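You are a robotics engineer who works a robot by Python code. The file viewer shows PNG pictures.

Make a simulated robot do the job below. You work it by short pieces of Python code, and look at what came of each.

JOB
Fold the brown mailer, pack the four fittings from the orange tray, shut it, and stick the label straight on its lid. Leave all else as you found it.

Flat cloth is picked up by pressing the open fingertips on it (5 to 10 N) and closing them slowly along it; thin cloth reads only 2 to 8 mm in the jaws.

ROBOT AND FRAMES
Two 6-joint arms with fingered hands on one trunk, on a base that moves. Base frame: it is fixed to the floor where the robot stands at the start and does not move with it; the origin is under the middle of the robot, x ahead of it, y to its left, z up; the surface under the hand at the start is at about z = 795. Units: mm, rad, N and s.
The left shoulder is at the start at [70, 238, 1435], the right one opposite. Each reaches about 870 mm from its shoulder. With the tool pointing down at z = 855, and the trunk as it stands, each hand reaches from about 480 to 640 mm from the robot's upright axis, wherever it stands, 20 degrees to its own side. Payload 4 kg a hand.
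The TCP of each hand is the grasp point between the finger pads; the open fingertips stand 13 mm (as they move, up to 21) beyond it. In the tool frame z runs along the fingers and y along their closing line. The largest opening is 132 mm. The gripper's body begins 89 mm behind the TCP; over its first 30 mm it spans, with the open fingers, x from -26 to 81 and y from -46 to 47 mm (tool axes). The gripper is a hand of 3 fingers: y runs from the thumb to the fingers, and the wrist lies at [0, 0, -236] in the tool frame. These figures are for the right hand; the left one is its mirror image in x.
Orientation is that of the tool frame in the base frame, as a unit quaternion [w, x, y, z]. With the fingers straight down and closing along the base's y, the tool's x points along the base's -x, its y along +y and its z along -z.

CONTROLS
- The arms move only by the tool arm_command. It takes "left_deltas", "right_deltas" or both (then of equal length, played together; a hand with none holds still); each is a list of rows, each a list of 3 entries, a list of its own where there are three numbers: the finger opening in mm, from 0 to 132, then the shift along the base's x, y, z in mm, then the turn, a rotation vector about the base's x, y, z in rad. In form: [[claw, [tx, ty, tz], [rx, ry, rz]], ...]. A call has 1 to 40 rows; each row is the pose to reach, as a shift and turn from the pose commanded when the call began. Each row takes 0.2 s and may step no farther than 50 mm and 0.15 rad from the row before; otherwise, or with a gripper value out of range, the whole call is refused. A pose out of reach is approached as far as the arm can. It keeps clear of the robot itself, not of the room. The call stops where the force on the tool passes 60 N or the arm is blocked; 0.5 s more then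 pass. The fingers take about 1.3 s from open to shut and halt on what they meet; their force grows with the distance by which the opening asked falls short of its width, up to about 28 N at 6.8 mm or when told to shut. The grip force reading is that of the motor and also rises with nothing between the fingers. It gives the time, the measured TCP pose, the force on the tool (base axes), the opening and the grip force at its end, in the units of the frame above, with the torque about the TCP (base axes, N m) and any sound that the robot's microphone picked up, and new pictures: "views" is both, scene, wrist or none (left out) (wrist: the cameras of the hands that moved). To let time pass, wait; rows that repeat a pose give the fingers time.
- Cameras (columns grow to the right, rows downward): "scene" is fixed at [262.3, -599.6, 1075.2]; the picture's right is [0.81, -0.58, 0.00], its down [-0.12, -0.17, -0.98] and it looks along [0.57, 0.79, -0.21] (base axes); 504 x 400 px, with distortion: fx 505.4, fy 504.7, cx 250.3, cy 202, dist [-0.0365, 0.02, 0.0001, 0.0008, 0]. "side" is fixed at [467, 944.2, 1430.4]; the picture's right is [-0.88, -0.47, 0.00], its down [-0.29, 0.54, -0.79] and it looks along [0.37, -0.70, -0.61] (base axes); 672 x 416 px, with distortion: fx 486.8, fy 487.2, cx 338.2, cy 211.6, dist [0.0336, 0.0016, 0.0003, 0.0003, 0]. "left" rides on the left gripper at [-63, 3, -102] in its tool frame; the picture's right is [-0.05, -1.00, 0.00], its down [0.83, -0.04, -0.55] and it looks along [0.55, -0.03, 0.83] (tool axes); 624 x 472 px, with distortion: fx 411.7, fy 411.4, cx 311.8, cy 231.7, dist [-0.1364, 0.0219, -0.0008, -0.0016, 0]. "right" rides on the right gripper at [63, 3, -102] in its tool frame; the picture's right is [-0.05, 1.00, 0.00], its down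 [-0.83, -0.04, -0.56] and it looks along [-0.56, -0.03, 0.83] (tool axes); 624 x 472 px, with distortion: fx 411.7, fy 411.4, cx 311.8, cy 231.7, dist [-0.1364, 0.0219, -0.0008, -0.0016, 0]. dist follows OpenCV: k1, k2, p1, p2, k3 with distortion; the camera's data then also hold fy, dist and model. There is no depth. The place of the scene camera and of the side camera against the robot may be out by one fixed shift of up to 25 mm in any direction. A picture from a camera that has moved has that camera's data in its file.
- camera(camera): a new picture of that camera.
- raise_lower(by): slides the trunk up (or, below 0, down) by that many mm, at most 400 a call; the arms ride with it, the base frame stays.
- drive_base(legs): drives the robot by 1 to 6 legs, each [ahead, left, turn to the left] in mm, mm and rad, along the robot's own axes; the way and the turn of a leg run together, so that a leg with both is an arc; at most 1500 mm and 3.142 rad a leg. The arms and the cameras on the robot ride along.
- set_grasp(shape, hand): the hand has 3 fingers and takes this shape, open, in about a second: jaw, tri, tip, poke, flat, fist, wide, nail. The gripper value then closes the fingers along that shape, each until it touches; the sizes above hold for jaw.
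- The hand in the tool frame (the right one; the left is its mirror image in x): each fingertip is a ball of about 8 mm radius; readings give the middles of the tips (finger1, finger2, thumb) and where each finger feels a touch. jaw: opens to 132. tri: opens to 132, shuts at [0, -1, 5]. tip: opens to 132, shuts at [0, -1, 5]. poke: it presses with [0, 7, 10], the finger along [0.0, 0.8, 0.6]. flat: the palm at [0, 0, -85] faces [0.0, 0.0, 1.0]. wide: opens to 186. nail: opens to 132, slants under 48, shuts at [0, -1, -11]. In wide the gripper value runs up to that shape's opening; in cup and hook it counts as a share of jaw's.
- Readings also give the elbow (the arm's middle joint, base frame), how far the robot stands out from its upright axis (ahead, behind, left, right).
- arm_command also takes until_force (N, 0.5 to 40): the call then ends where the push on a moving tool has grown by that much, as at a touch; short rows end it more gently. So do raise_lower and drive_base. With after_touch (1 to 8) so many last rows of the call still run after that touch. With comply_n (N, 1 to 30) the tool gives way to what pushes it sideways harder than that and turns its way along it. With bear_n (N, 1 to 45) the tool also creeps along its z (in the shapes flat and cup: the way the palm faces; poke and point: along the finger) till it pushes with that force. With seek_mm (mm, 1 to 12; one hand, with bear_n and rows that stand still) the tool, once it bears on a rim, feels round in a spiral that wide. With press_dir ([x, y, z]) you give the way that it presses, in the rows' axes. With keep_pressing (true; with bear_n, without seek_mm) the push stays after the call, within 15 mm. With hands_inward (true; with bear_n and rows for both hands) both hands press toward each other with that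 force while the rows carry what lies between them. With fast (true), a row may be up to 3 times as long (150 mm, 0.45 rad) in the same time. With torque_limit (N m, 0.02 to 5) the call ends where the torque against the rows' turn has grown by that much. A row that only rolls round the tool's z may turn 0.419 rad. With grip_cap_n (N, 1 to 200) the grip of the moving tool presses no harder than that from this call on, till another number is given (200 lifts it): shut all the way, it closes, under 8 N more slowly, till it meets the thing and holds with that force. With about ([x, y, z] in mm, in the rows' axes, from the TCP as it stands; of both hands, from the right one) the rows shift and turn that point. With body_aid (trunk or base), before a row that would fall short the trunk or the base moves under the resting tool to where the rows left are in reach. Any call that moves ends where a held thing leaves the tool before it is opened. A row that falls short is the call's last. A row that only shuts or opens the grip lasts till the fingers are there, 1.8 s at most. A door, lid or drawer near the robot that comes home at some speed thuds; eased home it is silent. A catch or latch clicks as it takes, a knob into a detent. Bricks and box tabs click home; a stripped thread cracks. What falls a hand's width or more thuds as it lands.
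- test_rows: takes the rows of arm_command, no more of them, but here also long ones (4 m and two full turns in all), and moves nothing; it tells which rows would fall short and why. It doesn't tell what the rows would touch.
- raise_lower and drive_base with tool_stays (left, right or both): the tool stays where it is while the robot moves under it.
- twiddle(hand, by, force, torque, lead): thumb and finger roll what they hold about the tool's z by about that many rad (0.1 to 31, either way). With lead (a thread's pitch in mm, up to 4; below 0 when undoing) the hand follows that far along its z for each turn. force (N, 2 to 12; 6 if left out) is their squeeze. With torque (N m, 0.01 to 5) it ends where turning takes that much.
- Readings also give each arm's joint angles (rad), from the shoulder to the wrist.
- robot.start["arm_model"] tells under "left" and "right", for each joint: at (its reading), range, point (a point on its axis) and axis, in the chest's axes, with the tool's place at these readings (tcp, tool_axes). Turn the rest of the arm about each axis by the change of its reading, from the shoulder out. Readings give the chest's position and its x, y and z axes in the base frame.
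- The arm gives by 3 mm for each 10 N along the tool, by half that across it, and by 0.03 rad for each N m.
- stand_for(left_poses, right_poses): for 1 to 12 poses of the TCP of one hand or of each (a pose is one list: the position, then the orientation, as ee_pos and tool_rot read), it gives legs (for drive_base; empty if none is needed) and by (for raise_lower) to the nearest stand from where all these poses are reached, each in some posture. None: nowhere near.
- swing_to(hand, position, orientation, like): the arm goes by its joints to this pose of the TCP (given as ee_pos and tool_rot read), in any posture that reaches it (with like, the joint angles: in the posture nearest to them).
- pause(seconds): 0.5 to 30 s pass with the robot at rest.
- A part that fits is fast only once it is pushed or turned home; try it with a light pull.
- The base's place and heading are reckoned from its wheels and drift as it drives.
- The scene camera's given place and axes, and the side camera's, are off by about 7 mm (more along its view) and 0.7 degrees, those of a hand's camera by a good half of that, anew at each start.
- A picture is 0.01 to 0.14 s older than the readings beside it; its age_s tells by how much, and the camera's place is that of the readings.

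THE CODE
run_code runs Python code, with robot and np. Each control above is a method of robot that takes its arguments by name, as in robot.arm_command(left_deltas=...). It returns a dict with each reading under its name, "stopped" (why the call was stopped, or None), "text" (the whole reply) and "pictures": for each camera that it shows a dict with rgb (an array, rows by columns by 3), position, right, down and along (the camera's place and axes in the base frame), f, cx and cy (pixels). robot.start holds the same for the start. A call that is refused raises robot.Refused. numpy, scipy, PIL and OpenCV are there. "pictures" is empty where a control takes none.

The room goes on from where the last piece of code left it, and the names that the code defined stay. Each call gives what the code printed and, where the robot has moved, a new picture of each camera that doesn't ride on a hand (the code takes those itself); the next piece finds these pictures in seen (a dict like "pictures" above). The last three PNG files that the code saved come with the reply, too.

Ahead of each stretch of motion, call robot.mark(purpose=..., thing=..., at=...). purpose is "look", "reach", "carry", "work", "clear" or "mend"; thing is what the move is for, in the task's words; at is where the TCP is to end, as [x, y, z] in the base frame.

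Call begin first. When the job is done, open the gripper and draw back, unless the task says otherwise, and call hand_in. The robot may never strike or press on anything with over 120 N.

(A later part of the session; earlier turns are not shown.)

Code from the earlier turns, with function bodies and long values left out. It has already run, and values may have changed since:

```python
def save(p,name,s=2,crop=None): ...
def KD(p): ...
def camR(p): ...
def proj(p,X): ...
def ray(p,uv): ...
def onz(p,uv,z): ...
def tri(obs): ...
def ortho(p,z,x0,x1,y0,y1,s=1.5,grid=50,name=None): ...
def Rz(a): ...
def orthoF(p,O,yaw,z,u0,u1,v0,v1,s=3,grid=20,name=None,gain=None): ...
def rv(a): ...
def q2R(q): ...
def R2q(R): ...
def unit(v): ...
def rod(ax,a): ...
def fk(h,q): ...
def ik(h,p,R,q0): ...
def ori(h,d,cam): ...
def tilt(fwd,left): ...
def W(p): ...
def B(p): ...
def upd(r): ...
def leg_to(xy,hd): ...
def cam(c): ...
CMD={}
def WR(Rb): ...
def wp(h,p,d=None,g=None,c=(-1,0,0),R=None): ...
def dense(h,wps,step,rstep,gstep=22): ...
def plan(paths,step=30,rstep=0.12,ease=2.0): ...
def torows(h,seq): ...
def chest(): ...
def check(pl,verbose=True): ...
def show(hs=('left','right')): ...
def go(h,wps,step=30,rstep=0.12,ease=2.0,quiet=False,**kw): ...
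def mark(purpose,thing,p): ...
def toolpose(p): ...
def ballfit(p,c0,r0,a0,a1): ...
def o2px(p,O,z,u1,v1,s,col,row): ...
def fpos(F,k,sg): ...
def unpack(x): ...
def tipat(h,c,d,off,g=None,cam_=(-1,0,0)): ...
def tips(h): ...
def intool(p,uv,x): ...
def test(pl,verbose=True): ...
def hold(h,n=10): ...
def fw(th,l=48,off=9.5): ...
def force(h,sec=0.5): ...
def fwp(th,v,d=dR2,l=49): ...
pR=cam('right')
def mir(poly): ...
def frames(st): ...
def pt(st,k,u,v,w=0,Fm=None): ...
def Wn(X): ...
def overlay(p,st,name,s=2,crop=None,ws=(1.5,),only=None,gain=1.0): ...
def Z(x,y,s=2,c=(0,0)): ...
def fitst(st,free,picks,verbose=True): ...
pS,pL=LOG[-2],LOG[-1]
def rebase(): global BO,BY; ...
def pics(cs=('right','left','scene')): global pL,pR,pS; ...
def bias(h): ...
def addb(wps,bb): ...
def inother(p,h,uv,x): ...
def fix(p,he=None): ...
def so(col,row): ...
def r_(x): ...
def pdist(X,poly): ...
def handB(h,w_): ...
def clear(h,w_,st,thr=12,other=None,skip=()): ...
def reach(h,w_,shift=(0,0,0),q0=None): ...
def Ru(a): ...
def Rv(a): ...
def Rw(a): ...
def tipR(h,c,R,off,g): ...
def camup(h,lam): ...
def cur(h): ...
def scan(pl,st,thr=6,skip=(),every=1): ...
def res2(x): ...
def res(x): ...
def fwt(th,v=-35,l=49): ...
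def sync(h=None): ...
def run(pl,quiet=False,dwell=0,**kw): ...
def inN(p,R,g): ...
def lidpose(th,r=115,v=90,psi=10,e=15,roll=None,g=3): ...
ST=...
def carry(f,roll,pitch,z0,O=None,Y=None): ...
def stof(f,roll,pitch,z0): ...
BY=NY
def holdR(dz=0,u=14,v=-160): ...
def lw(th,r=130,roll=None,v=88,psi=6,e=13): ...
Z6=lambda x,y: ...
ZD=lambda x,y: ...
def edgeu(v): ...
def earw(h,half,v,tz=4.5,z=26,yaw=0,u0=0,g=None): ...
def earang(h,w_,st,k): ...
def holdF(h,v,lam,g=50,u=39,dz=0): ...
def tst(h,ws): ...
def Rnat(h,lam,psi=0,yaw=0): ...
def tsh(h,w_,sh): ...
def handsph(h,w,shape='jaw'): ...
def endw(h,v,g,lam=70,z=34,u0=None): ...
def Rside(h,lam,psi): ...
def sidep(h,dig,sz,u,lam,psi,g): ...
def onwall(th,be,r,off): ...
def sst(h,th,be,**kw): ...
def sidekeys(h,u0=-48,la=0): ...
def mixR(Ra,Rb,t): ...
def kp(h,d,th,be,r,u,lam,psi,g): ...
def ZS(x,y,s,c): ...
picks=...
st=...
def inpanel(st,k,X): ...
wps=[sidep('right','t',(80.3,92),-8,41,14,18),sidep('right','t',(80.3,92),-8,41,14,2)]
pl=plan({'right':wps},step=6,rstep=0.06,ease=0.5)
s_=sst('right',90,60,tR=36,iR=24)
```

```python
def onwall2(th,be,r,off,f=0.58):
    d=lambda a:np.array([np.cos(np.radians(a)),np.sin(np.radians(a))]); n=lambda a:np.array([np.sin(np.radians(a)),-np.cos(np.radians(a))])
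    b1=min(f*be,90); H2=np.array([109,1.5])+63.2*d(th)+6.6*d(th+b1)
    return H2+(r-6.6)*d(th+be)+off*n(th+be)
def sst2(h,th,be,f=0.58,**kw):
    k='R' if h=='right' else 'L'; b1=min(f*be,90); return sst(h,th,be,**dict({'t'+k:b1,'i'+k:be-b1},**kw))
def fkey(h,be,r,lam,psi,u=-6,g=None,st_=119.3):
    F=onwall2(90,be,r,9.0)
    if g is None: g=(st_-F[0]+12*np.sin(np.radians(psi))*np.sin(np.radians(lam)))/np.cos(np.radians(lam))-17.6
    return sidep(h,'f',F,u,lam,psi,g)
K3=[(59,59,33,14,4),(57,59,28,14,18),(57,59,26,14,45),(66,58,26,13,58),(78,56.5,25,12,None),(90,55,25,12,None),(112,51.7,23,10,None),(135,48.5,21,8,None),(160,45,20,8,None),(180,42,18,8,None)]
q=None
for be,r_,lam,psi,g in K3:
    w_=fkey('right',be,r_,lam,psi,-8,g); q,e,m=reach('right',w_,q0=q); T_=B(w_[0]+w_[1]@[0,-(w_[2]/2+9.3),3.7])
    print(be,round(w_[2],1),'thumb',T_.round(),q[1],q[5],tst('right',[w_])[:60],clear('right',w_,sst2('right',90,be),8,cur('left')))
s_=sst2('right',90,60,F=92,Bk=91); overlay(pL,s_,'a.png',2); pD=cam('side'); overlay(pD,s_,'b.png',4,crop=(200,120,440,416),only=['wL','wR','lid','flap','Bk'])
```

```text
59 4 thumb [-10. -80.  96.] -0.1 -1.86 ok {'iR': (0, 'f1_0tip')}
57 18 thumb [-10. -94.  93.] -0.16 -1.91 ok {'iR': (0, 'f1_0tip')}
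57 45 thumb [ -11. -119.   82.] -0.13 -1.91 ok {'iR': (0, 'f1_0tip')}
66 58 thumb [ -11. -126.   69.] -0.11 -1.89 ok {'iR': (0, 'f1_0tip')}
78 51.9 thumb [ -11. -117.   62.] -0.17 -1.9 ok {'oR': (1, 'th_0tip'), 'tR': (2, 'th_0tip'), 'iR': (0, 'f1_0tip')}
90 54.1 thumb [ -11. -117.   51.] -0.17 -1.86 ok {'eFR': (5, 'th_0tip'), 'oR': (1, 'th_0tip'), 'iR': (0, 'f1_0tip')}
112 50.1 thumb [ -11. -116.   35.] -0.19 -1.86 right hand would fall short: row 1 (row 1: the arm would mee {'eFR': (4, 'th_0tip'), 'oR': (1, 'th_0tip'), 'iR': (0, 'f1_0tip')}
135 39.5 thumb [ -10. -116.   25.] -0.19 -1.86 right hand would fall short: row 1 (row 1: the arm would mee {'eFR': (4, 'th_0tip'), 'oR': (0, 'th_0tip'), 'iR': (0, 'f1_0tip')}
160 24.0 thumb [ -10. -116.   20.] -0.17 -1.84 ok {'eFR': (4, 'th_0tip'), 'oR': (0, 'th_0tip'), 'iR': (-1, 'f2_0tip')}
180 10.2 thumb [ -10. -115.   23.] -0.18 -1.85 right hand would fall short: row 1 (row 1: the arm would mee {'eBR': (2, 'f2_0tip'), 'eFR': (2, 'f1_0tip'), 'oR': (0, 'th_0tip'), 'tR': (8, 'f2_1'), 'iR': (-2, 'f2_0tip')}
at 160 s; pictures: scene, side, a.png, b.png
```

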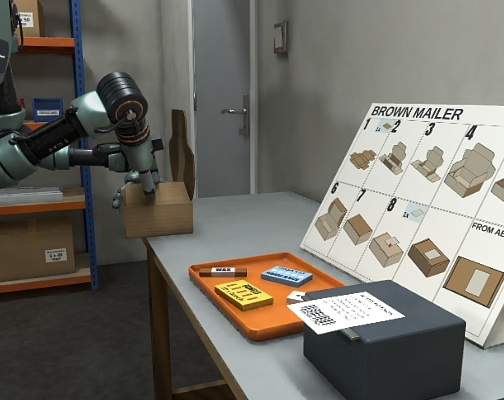

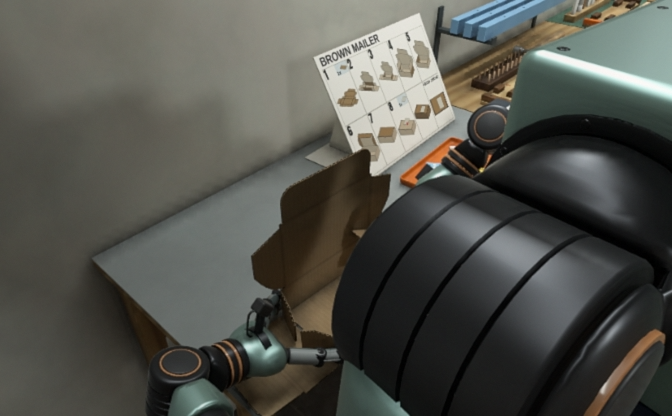

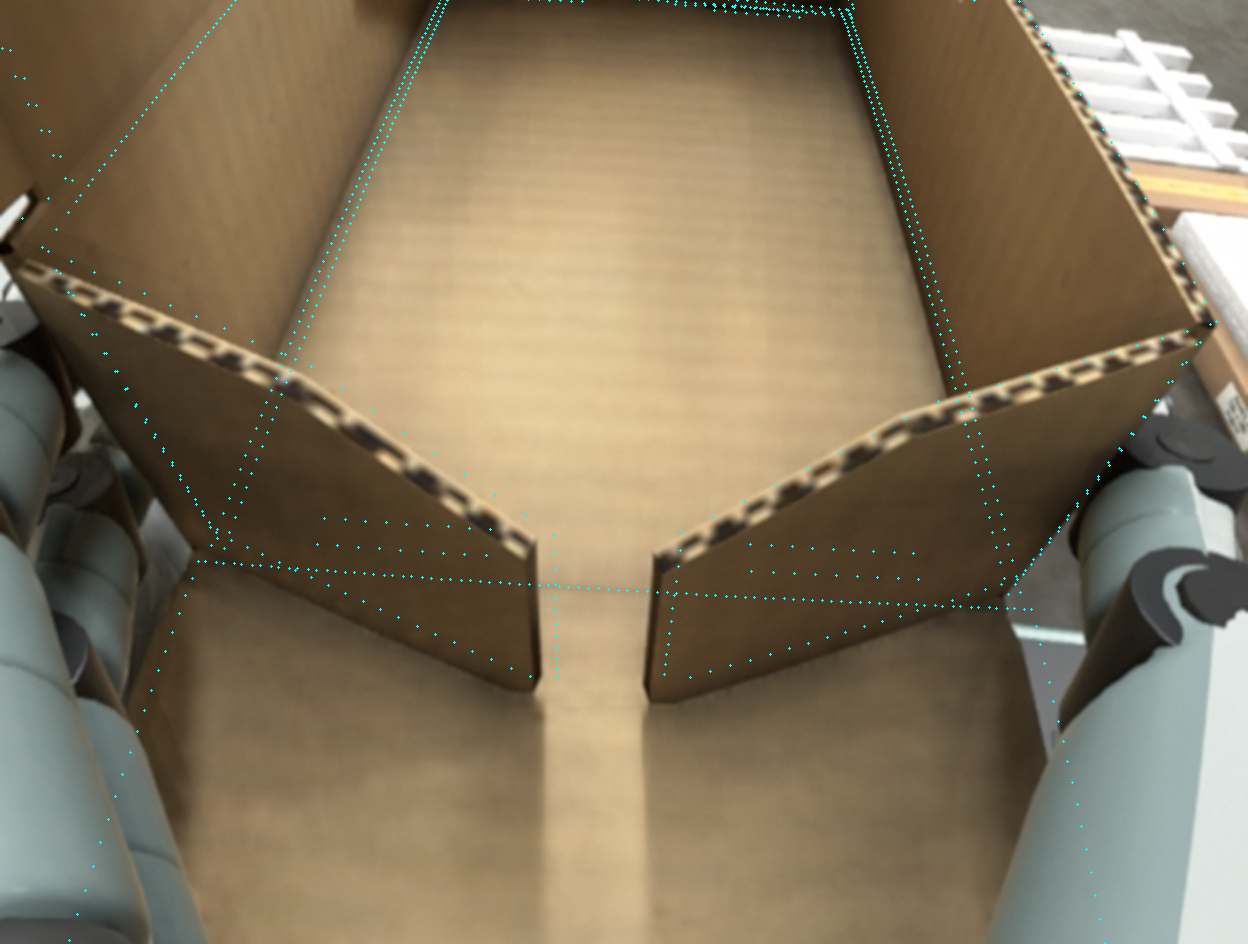

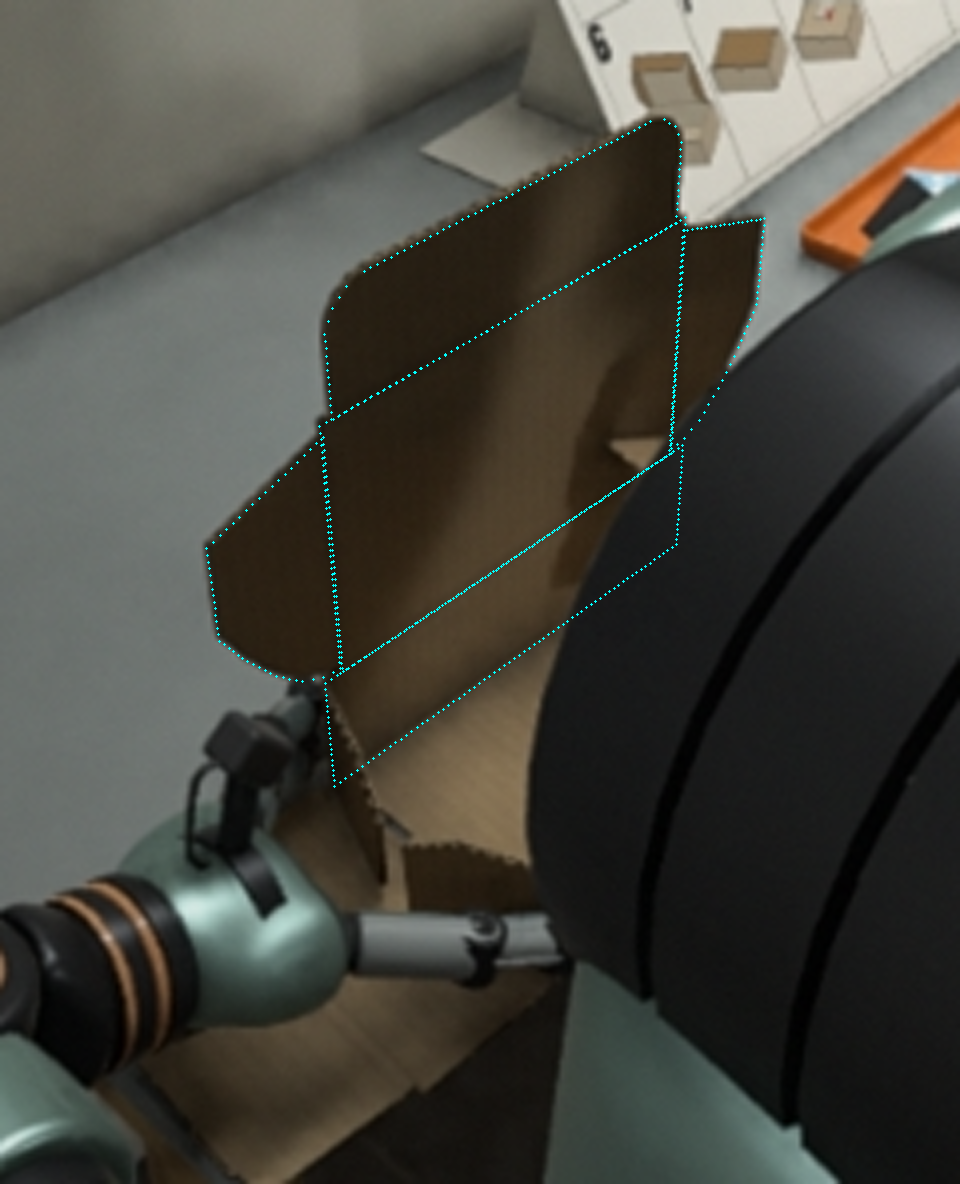

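```python
K3=[(59,59,33,14,6),(57,59,28,14,20),(57,59,26.5,14,46),(66,58,26,13,55),(78,57,25.5,12,55),(90,56,25.5,11,55),(102,55,25,10,55)]
wps=[fkey('right',be,r_,lam,psi,-8,g) for be,r_,lam,psi,g in K3]
plR=plan({'right':wps},step=9,rstep=0.07,ease=1.0)['right']; n=len(plR)
p0,R0,_=CMD['left']; pl={'right':plR,'left':[(p0,R0,150.5)]*n}; check(pl)
for w_ in plR: print(B(w_[0]+w_[1]@[0,-(w_[2]/2+9.3),3.7]).round(),round(w_[2]),end=';')
mark('work','right side wall of the brown mailer',B(wps[-1][0]))
r=run(pl,until_force=8); print(tips('right'))
pics(); s_=sst2('right',90,102,F=89,Bk=88.5); overlay(pR,s_,'a.png',2,ws=(-1.5,),only=['floor','oR','tR','iR','F']); overlay(pS,s_,'b.png',4,crop=(80,130,280,310),only=['floor','oR','tR','iR','F']); overlay(pL,s_,'c.png',2)
```

```text
right rows 11 min margin 0.09 at 3, err 0.0, max dq 0.12 q [-0.   -0.16  0.    2.02  0.3  -1.86 -1.52]
left rows 11 min margin 0.56 at 0, err 0.0, max dq 0.02 q [-0.05  0.18  0.    1.54  1.41 -1.45 -0.03]
[-11. -77.  92.] 3;[-11. -79.  95.] 5;[-10. -85.  94.] 10;[-10. -96.  92.] 20;[ -11. -114.   85.] 37;[ -11. -122.   77.] 50;[ -11. -122.   67.] 55;[ -11. -118.   60.] 55;[ -11. -116.   51.] 55;[ -11. -116.   43.] 55;[ -11. -116.   39.] 55;stopped: None {'right_touch': [[15.2, 35.4, 14.3], None, None]}
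t 163.3
right B [-10.5 -83.8  59.5] cmd [-10.6 -84.2  57.8] z [ 0.18  0.41 -0.89] F [0.2 0.7 1.5] w 54.7 gf 0.1
left B [ 1.1 98.8 29.3] cmd [ 1.  98.4 29.3] z [ 0.   -0.94 -0.34] F [-0.2  0.7  0.3] w 151.4 gf 0.2
[[ -20.3  -48.7   68.1]
 [   2.8  -51.5   72.8]
 [ -11.3 -115.8   40.5]]
at 163 s; pictures: scene, side, a.png, b.png, c.png
```

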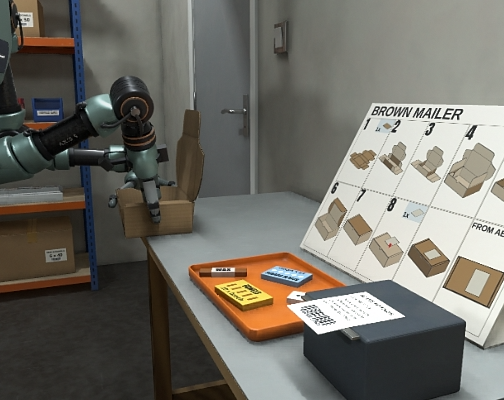

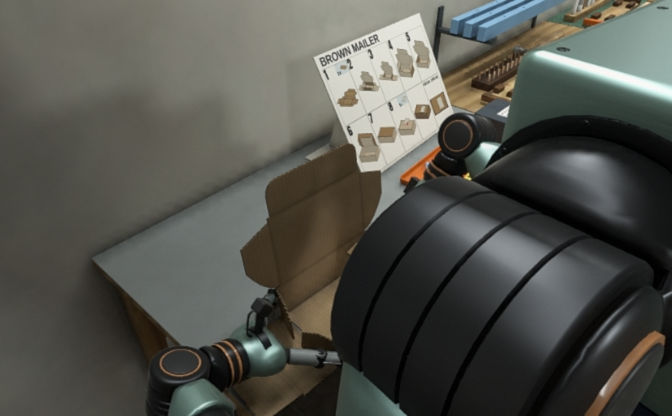

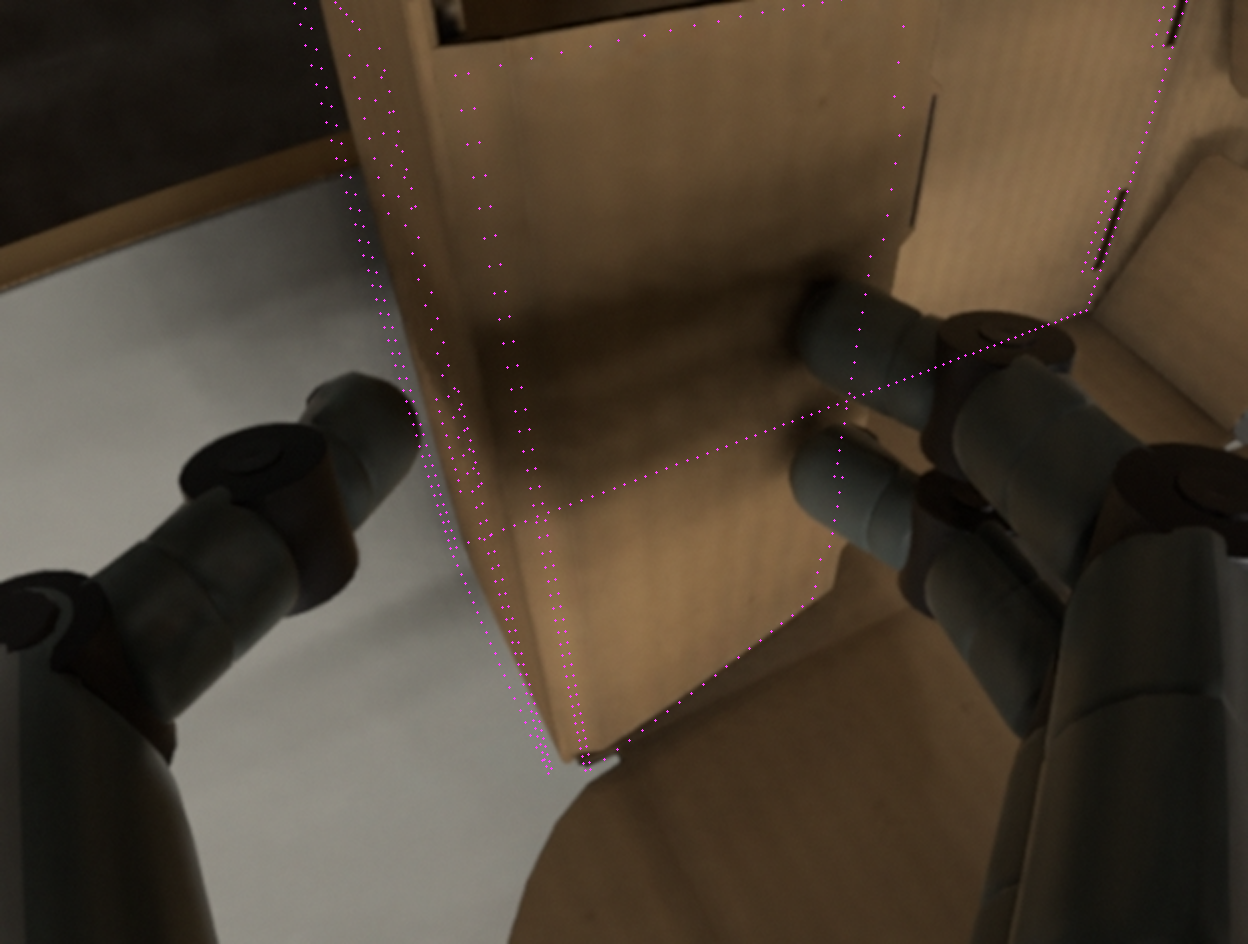

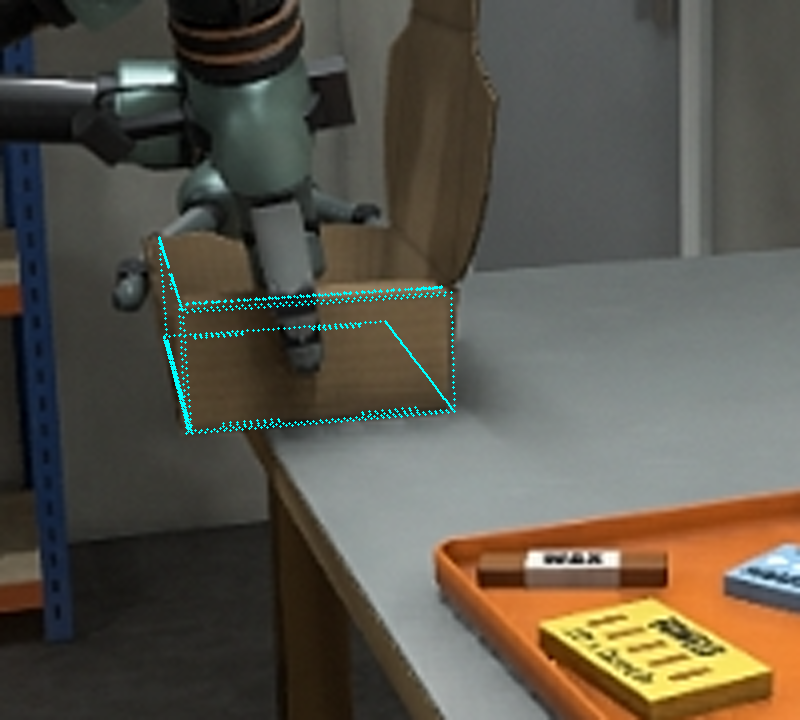

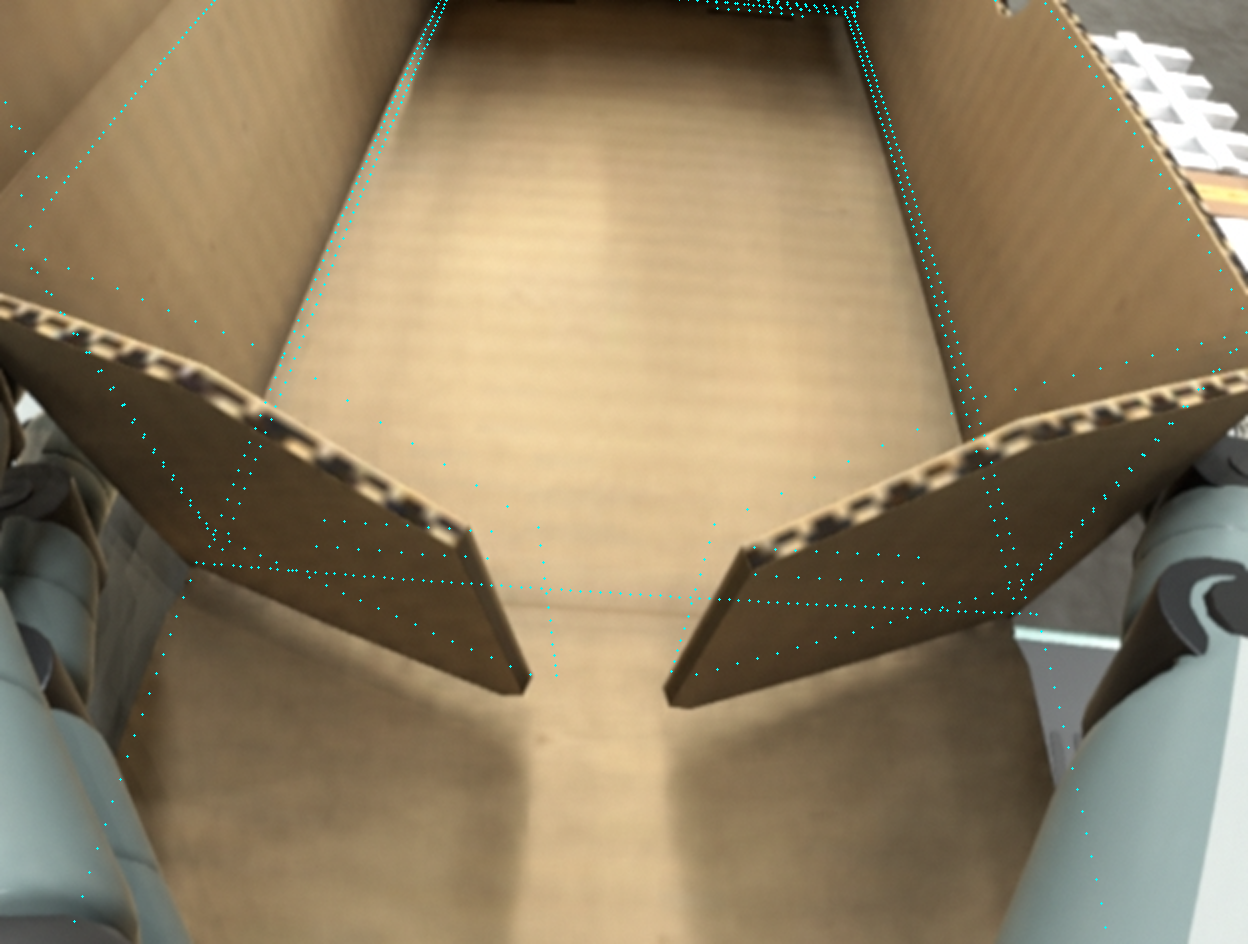

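```python
picks=[(pR,'iR',(60.6,-239,-1.5),Z(833,591)),(pR,'iR',(-45,-241.5,-1.5),Z(941,92)),(pR,'iR',(-23,-239,-1.5),Z(899,246)),(pR,'tR',(-63.8,-172.2,-1.5),Z(438,46)),(pR,'oR',(67.7,-172.2,-1.5),Z(565,762)),
(pR,'oR',((-60,-109,-1.5),(60,-109,-1.5)),Z(322,10)),(pR,'oR',((-60,-109,-1.5),(60,-109,-1.5)),Z(385,275)),(pR,'floor',(21.3,104.3,1.5),Z(1126,191)),(pR,'floor',(49,104.3,1.5),Z(1099,269)),(pR,'lid',(128.8,-97.5,1.5),Z(618,758)),
(pL,'eBL',(111.4,167.3,1.5),Z(469,531)),(pL,'eBL',(73,167.3,-1.5),Z(523,694)),(pL,'eFL',(-111.4,167.3,1.5),Z(741,548)),(pL,'eFL',(-73,167.3,-1.5),Z(672,706)),(pL,'eBL',(69,105.5,-1.5),Z(190,563)),(pL,'eFL',(-69,105.5,-1.5),Z(1014,612)),(pL,'floor',((-60,109,1.5),(60,109,1.5)),Z(600,608)),
(pS,'oR',(67.7,-109,-1.5),ZS(450,409,4,(80,130))),(pS,'wR',(232.8,-150.8,0),ZS(499,98,4,(80,130)))]
st=fitst(dict(s_,roll=0,dz=0,pitch=0,F=84,Bk=84,eBL=70,eFL=70),['oR','tR','iR','du','dv','dyaw','roll','dz','Bk','F','eBL','eFL'],picks)
overlay(pR,st,'a.png',2,ws=(-1.5,),only=['floor','oR','tR','iR','wR','F'])
print(inpanel(st,'iR',tips('right')),inpanel(st,'oR',tips('right')),tips('left'),clear('left',cur('left'),st,6))
```

```text
{'oR': 90.8, 'tR': 67.8, 'iR': 31.7, 'du': 0.2, 'dv': 7.5, 'dyaw': -2.0, 'roll': -0.7, 'dz': -0.5, 'Bk': 83.0, 'F': 84.6, 'eBL': 69.8, 'eFL': 70.9} res [-1.5  0.3 -0.9  2.6  1.4 -0.1  1.2  0.1 -0.7  2.2 -1.  -0.2 -0.6  0.5
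 -0.9  1.2 -0.2 -5.2 -0.5 -1.   0.8  3.2 -0.3 -0.5  0.9  0.6  2.  -0.6
  5.5  5.8  1.8  0.3  0.4 -1.1 -0.4]
[[ -18.5 -222.1   -8.7]
 [   4.7 -219.3  -12.9]
 [  -7.1 -161.9   31.2]] [[ -18.5 -176.1   50.3]
 [   4.7 -180.8   48.2]
 [  -7.1 -146.7  -15.7]] [[ 88.9  97.1  41.2]
 [ 84.5 102.9  17.7]
 [-82.6  99.5  30.5]] {'F': (-2, 'th_1'), 'Bk': (-5, 'f1_0'), 'eBL': (-5, 'f1_0'), 'eFL': (-2, 'th_1')}
at 163 s; pictures: a.png
```

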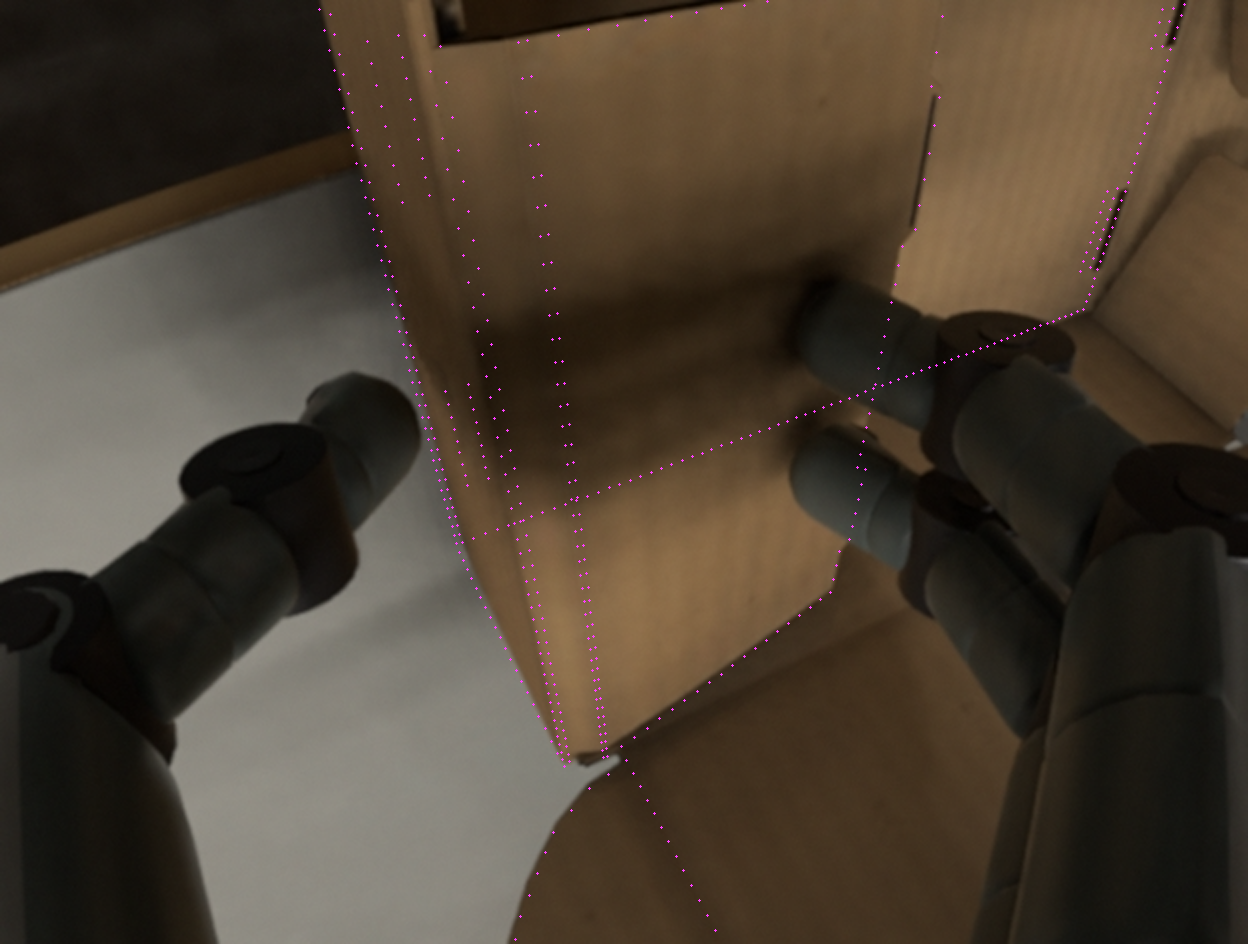

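```python
p0,R0,_=CMD['left']
mark('work','front and back walls of the brown mailer',B(p0))
r=run({'left':[(p0,R0,142)]},dwell=2,grip_cap_n=4); print(tips('left'))
ST.update(du=0.2,dv=7.5,dyaw=-2.0)
K3=[(115,48,25,8,None),(135,45,23.5,6,None),(160,41.5,22,5,None),(180,39,21,4,None)]
q=None
for be,r_,lam,psi,g in K3:
    w_=fkey('right',be,r_,lam,psi,-6,g); q,e,m=reach('right',w_,q0=q); T_=B(w_[0]+w_[1]@[0,-(w_[2]/2+9.3),3.7])
    print(be,round(w_[2],1),'thumb',T_.round(),q[1],q[5],tst('right',[w_])[:60],clear('right',w_,sst2('right',90,be,0.62),8,cur('left')))
pics(); s_=sst2('right',90.8,99.5,0.68,F=89,Bk=88.5); overlay(pR,s_,'a.png',2,ws=(-1.5,),only=['floor','oR','tR','iR','F','wR']); overlay(pL,s_,'c.png',2)
```

```text
stopped: None {'left_mean force': [0.25, 0.63, 0.65], 'left_touch': [[-13.7, 70.8, -15.6], [10.6, 68.6, -6.4], [-1.4, -69.6, -13.5]], 'right_mean force': [0.15, 0.22, 1.67], 'right_touch': [[14.7, 34.8, 13.6], None, None]}
t 165.1
left B [  0.8 100.1  28.8] cmd [ 1.1 98.8 29.3] z [ 0.   -0.94 -0.34] F [0.2 1.7 1.5] w 145.7 gf 4.0
[[ 81.8  95.3  40. ]
 [ 78.6 102.3  16.7]
 [-79.8  98.1  28.4]]
115 46.8 thumb [ -10. -113.   33.] -0.15 -1.87 ok {'eFR': (4, 'th_0tip'), 'oR': (1, 'th_0tip'), 'iR': (0, 'f1_0tip')}
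135 37.8 thumb [ -10. -113.   25.] -0.15 -1.88 ok {'eFR': (4, 'th_0tip'), 'oR': (0, 'th_0tip'), 'iR': (0, 'f1_0tip')}
160 23.0 thumb [ -10. -113.   22.] -0.14 -1.88 ok {'eBR': (8, 'th_0tip'), 'eFR': (3, 'th_0tip'), 'oR': (0, 'th_0tip'), 'iR': (-1, 'f2_0tip')}
180 10.5 thumb [ -10. -112.   24.] -0.14 -1.9 ok {'eBR': (2, 'f2_0tip'), 'eFR': (2, 'f1_0tip'), 'oR': (0, 'th_0tip'), 'tR': (6, 'f2_1'), 'iR': (-1, 'f2_0tip')}
at 165 s; pictures: scene, side, a.png, c.png
```

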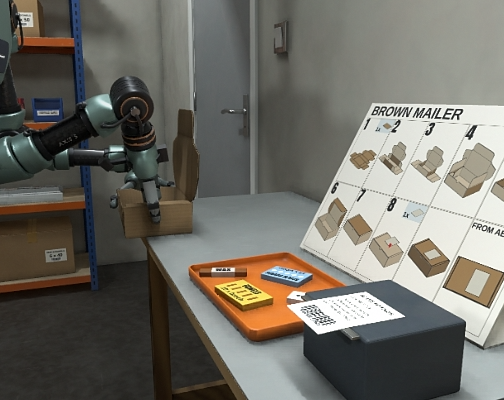

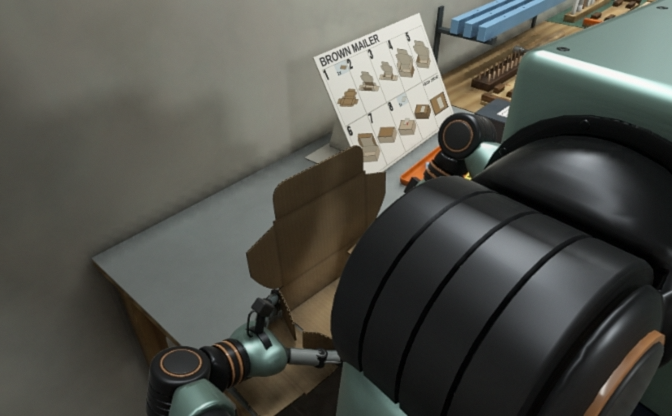

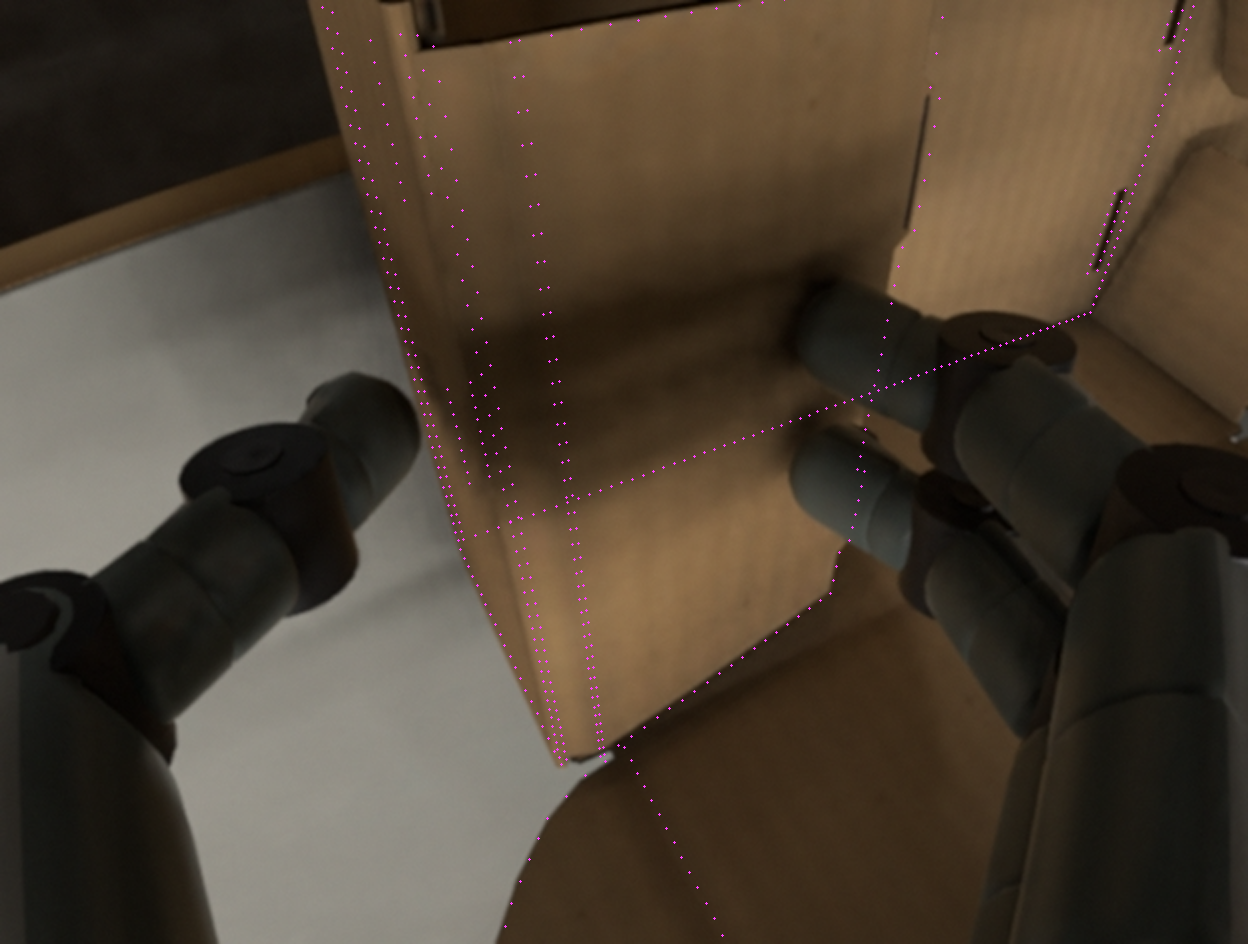

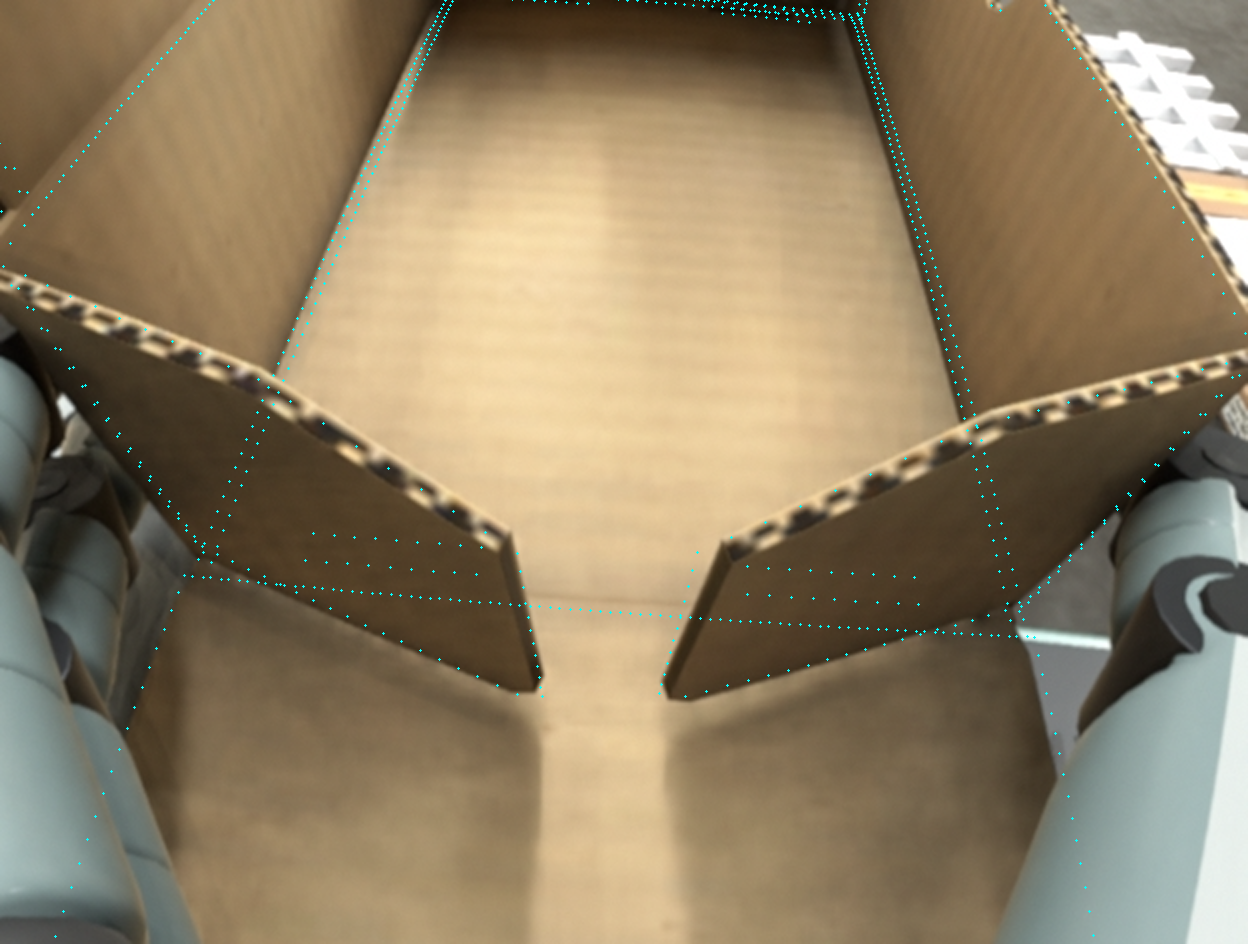

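```python
ST.update(du=0.2,dv=6.8,dyaw=-1.9)
K3=[(115,48,24.5,8,None),(135,45,23,6,None),(160,41.5,21,5,None),(180,40,19,4,None)]
wps=[fkey('right',be,r_,lam,psi,-5,g) for be,r_,lam,psi,g in K3]
wps.append((wps[-1][0]+[0,0,-2.],wps[-1][1],2))
pl=plan({'right':wps},step=6,rstep=0.05,ease=1.0); check(pl); print([round(w_[2]) for w_ in pl['right']])
mark('work','right side wall of the brown mailer',B(wps[-1][0]))
r=run(pl,dwell=3,grip_cap_n=14); show(['left']); print(tips('right')); print(r['text'][:300])
pics(); s_=sst('right',90,180,F=88,Bk=88); overlay(pR,s_,'a.png',2,ws=(-1.5,),only=['floor','oR','tR','iR','F']); overlay(pS,s_,'b.png',4,crop=(80,130,280,310),only=['floor','oR','tR','iR','F']); save(pL,'c.png',2)
```

```text
right rows 8 min margin 0.10 at 6, err 0.0, max dq 0.04 q [ 0.06 -0.16  0.    1.9   0.18 -1.9  -1.56]
[52, 47, 43, 39, 31, 23, 11, 2]
stopped: stopped in row 8 (right hand): the held thing left the tool; the commanded pose is now the measured one {'left_touch': [[-11.6, 69.3, -9.0], [10.6, 68.1, -1.2], [-1.6, -69.9, -7.0]], 'right_touch': [[11.7, 15.3, 6.1], [-11.2, 14.5, 5.7], [-0.6, -15.8, 4.8]], 'stopped in row 8 (right hand)': 'the held thing left the tool; the commanded pose is now the measured one'}
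t 167.3
right B [ -9.7 -97.6  33.1] cmd [  -8.7 -100.8   30.2] z [ 0.09  0.34 -0.93] F [-1.1 -1.2  0. ] w 30.7 gf 10.2
left B [ 0.3 98.4 29. ] cmd [ 0.2 97.9 28.8] z [-0.   -0.94 -0.34] F [0.2 1.6 0.6] w 138.6 gf 0.8
[[ -20.9  -74.4   35.2]
 [   3.3  -76.2   36.8]
 [ -10.1 -116.7   23.2]]
time_s: 167.3
left_ee_pos: [737.3, 506.6, 824.2]
left_tool_rot: [0.343, 0.656, 0.49, -0.461]
left_contact_force: [0.7, 1.5, 0.6]
left_moment: [-0.02, -0.03, -0.01]
left_grip_width: 138.6
left_grasp_force: 0.8
left_shape: wide
left_fingertips: [[-12.1, 77.7, 2.7], [12.1, 75.5, 3.9], [0.2, -79.1, 1.4]
at 168 s; pictures: scene, side, a.png, b.png, c.png
```

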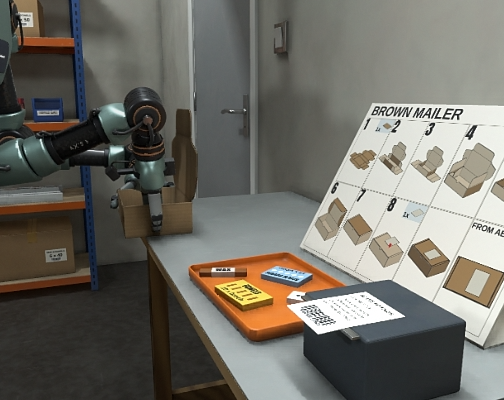

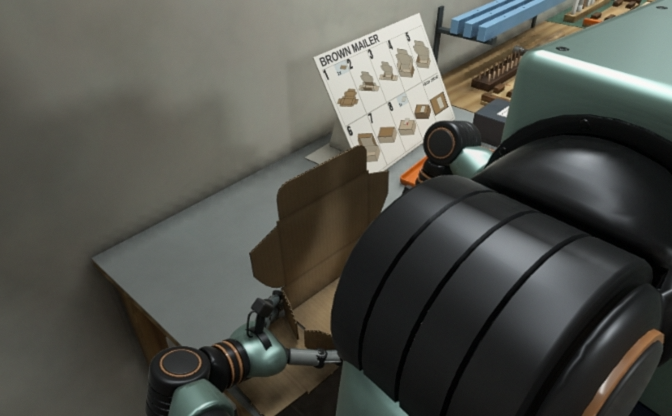

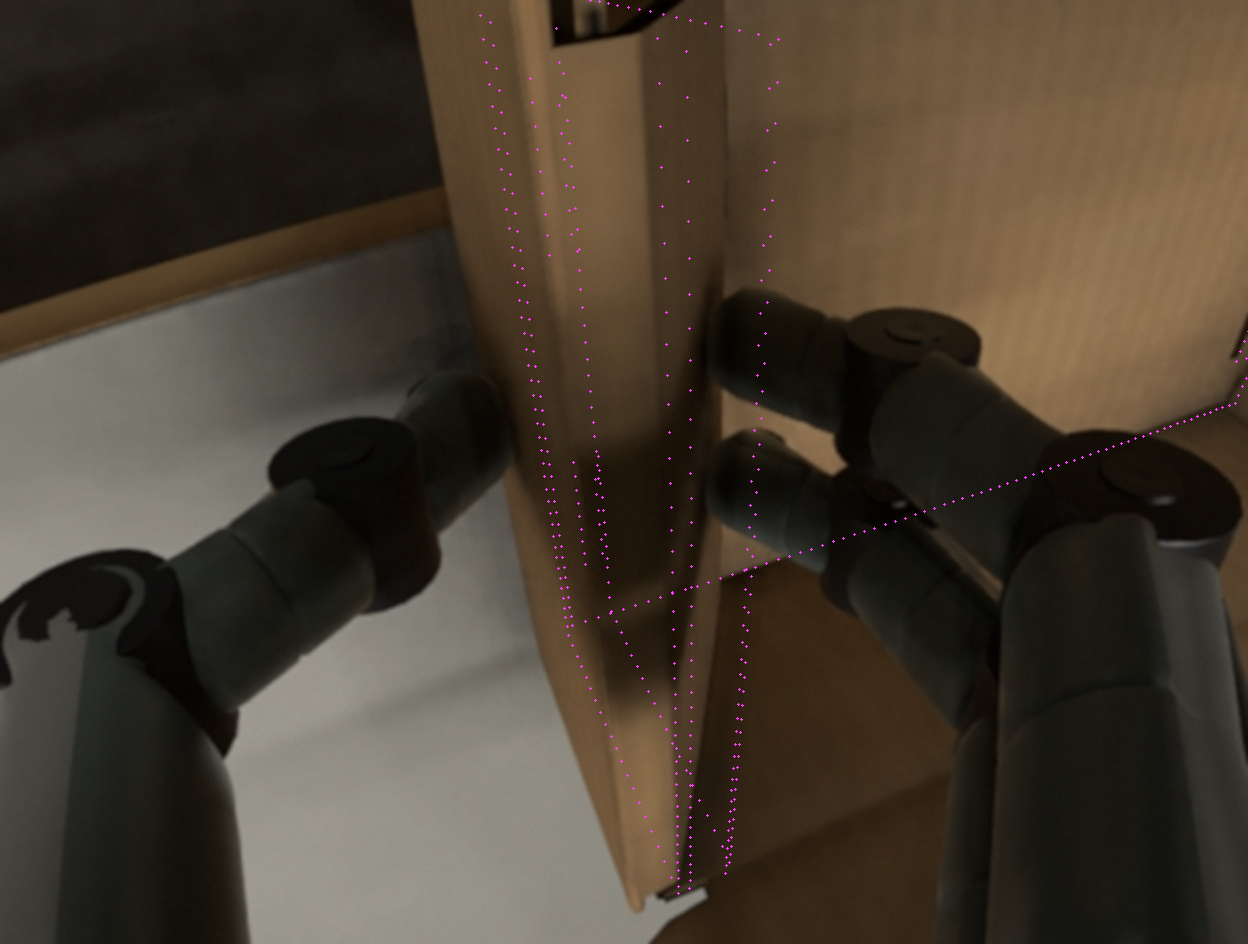

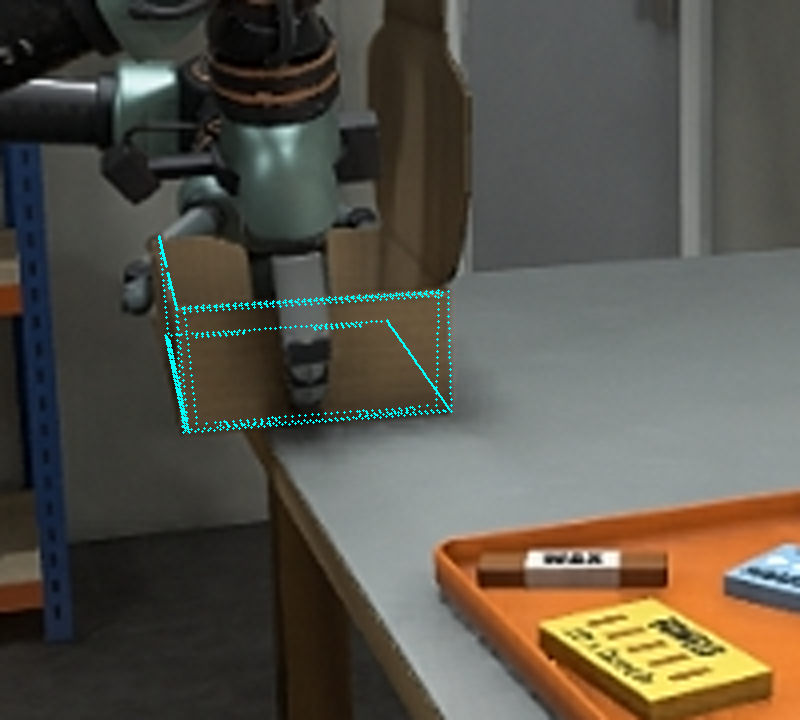

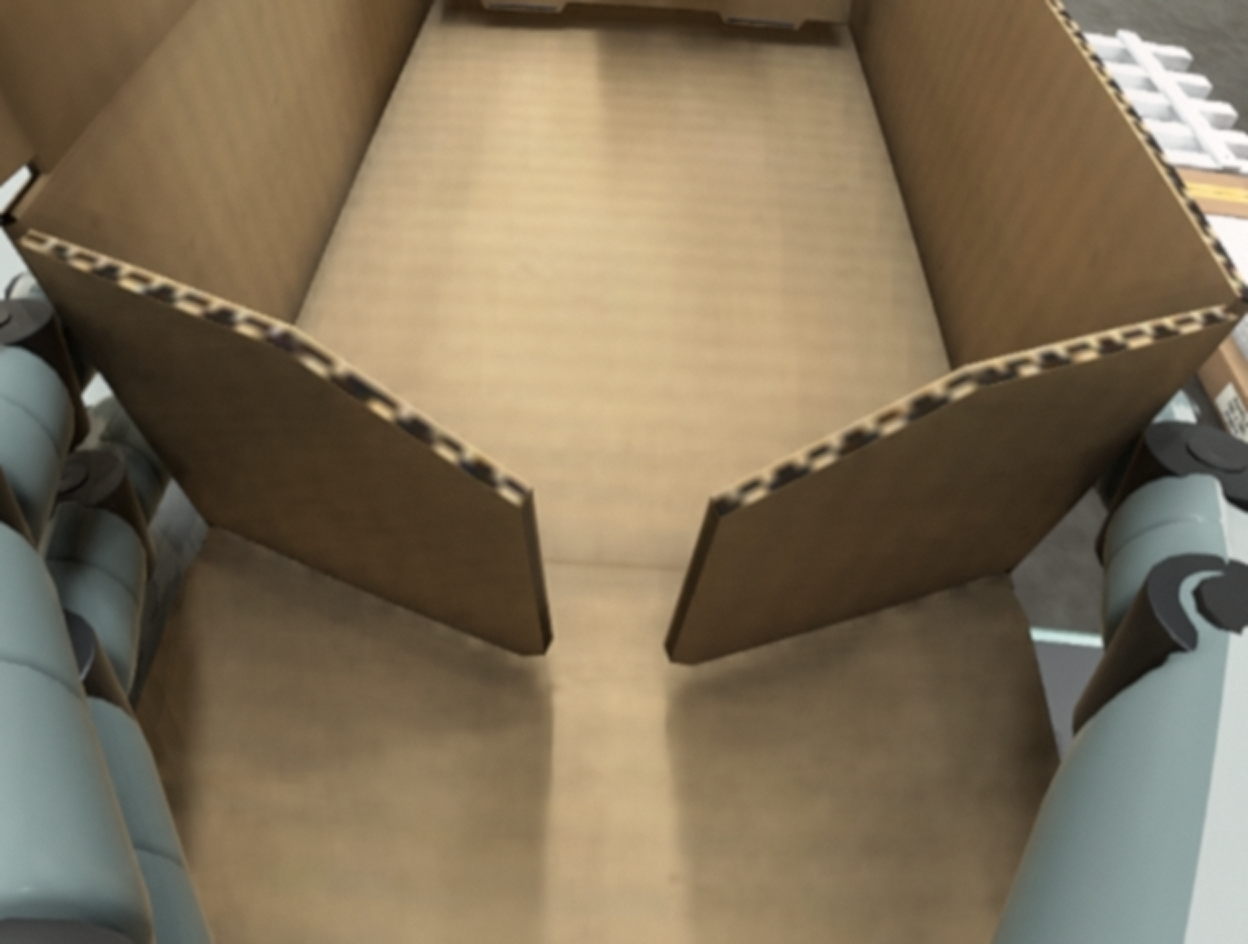

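```python
p0,R0,_=CMD['right']; w_=(p0+Rz(BY)@np.array([0.5,-3.0,-1.0]),R0,0)
mark('work','right side wall of the brown mailer',B(w_[0]))
r=run({'right':[w_]},dwell=3,grip_cap_n=20); show(['left']); print(tips('right')); print([k for k in r if 'sound' in k or 'hear' in k], r.get('sound'))
pics(); save(pR,'a.png',2); save(pS,'b.png',4,crop=(80,130,280,310)); save(pL,'c.png',4,crop=(160,0,470,90))
```

```text
stopped: None {'left_mean force': [0.56, 1.04, 0.28], 'left_touch': [[-11.9, 69.0, -9.7], [10.6, 68.4, -2.6], [-1.1, -69.6, -7.2]], 'right_mean force': [-0.54, -1.52, 0.19], 'right_touch': [[11.4, 11.1, 5.0], [-11.4, 12.2, 4.8], [0.7, -10.8, 4.8]]}
t 168.8
right B [  -7.8 -100.4   31.5] cmd [  -9.  -100.4   32. ] z [ 0.09  0.34 -0.93] F [-0.9 -1.5  0.4] w 21.5 gf 20.3
left B [ 0.6 98.6 29.2] cmd [ 0.5 98.3 29.2] z [ 0.   -0.94 -0.34] F [ 1.   1.3 -0.2] w 135.8 gf 0.6
[[ -19.6  -82.7   31.7]
 [   4.7  -83.4   34.4]
 [  -8.7 -114.9   22.8]]
[] None
at 169 s; pictures: scene, side, a.png, b.png, c.png
```

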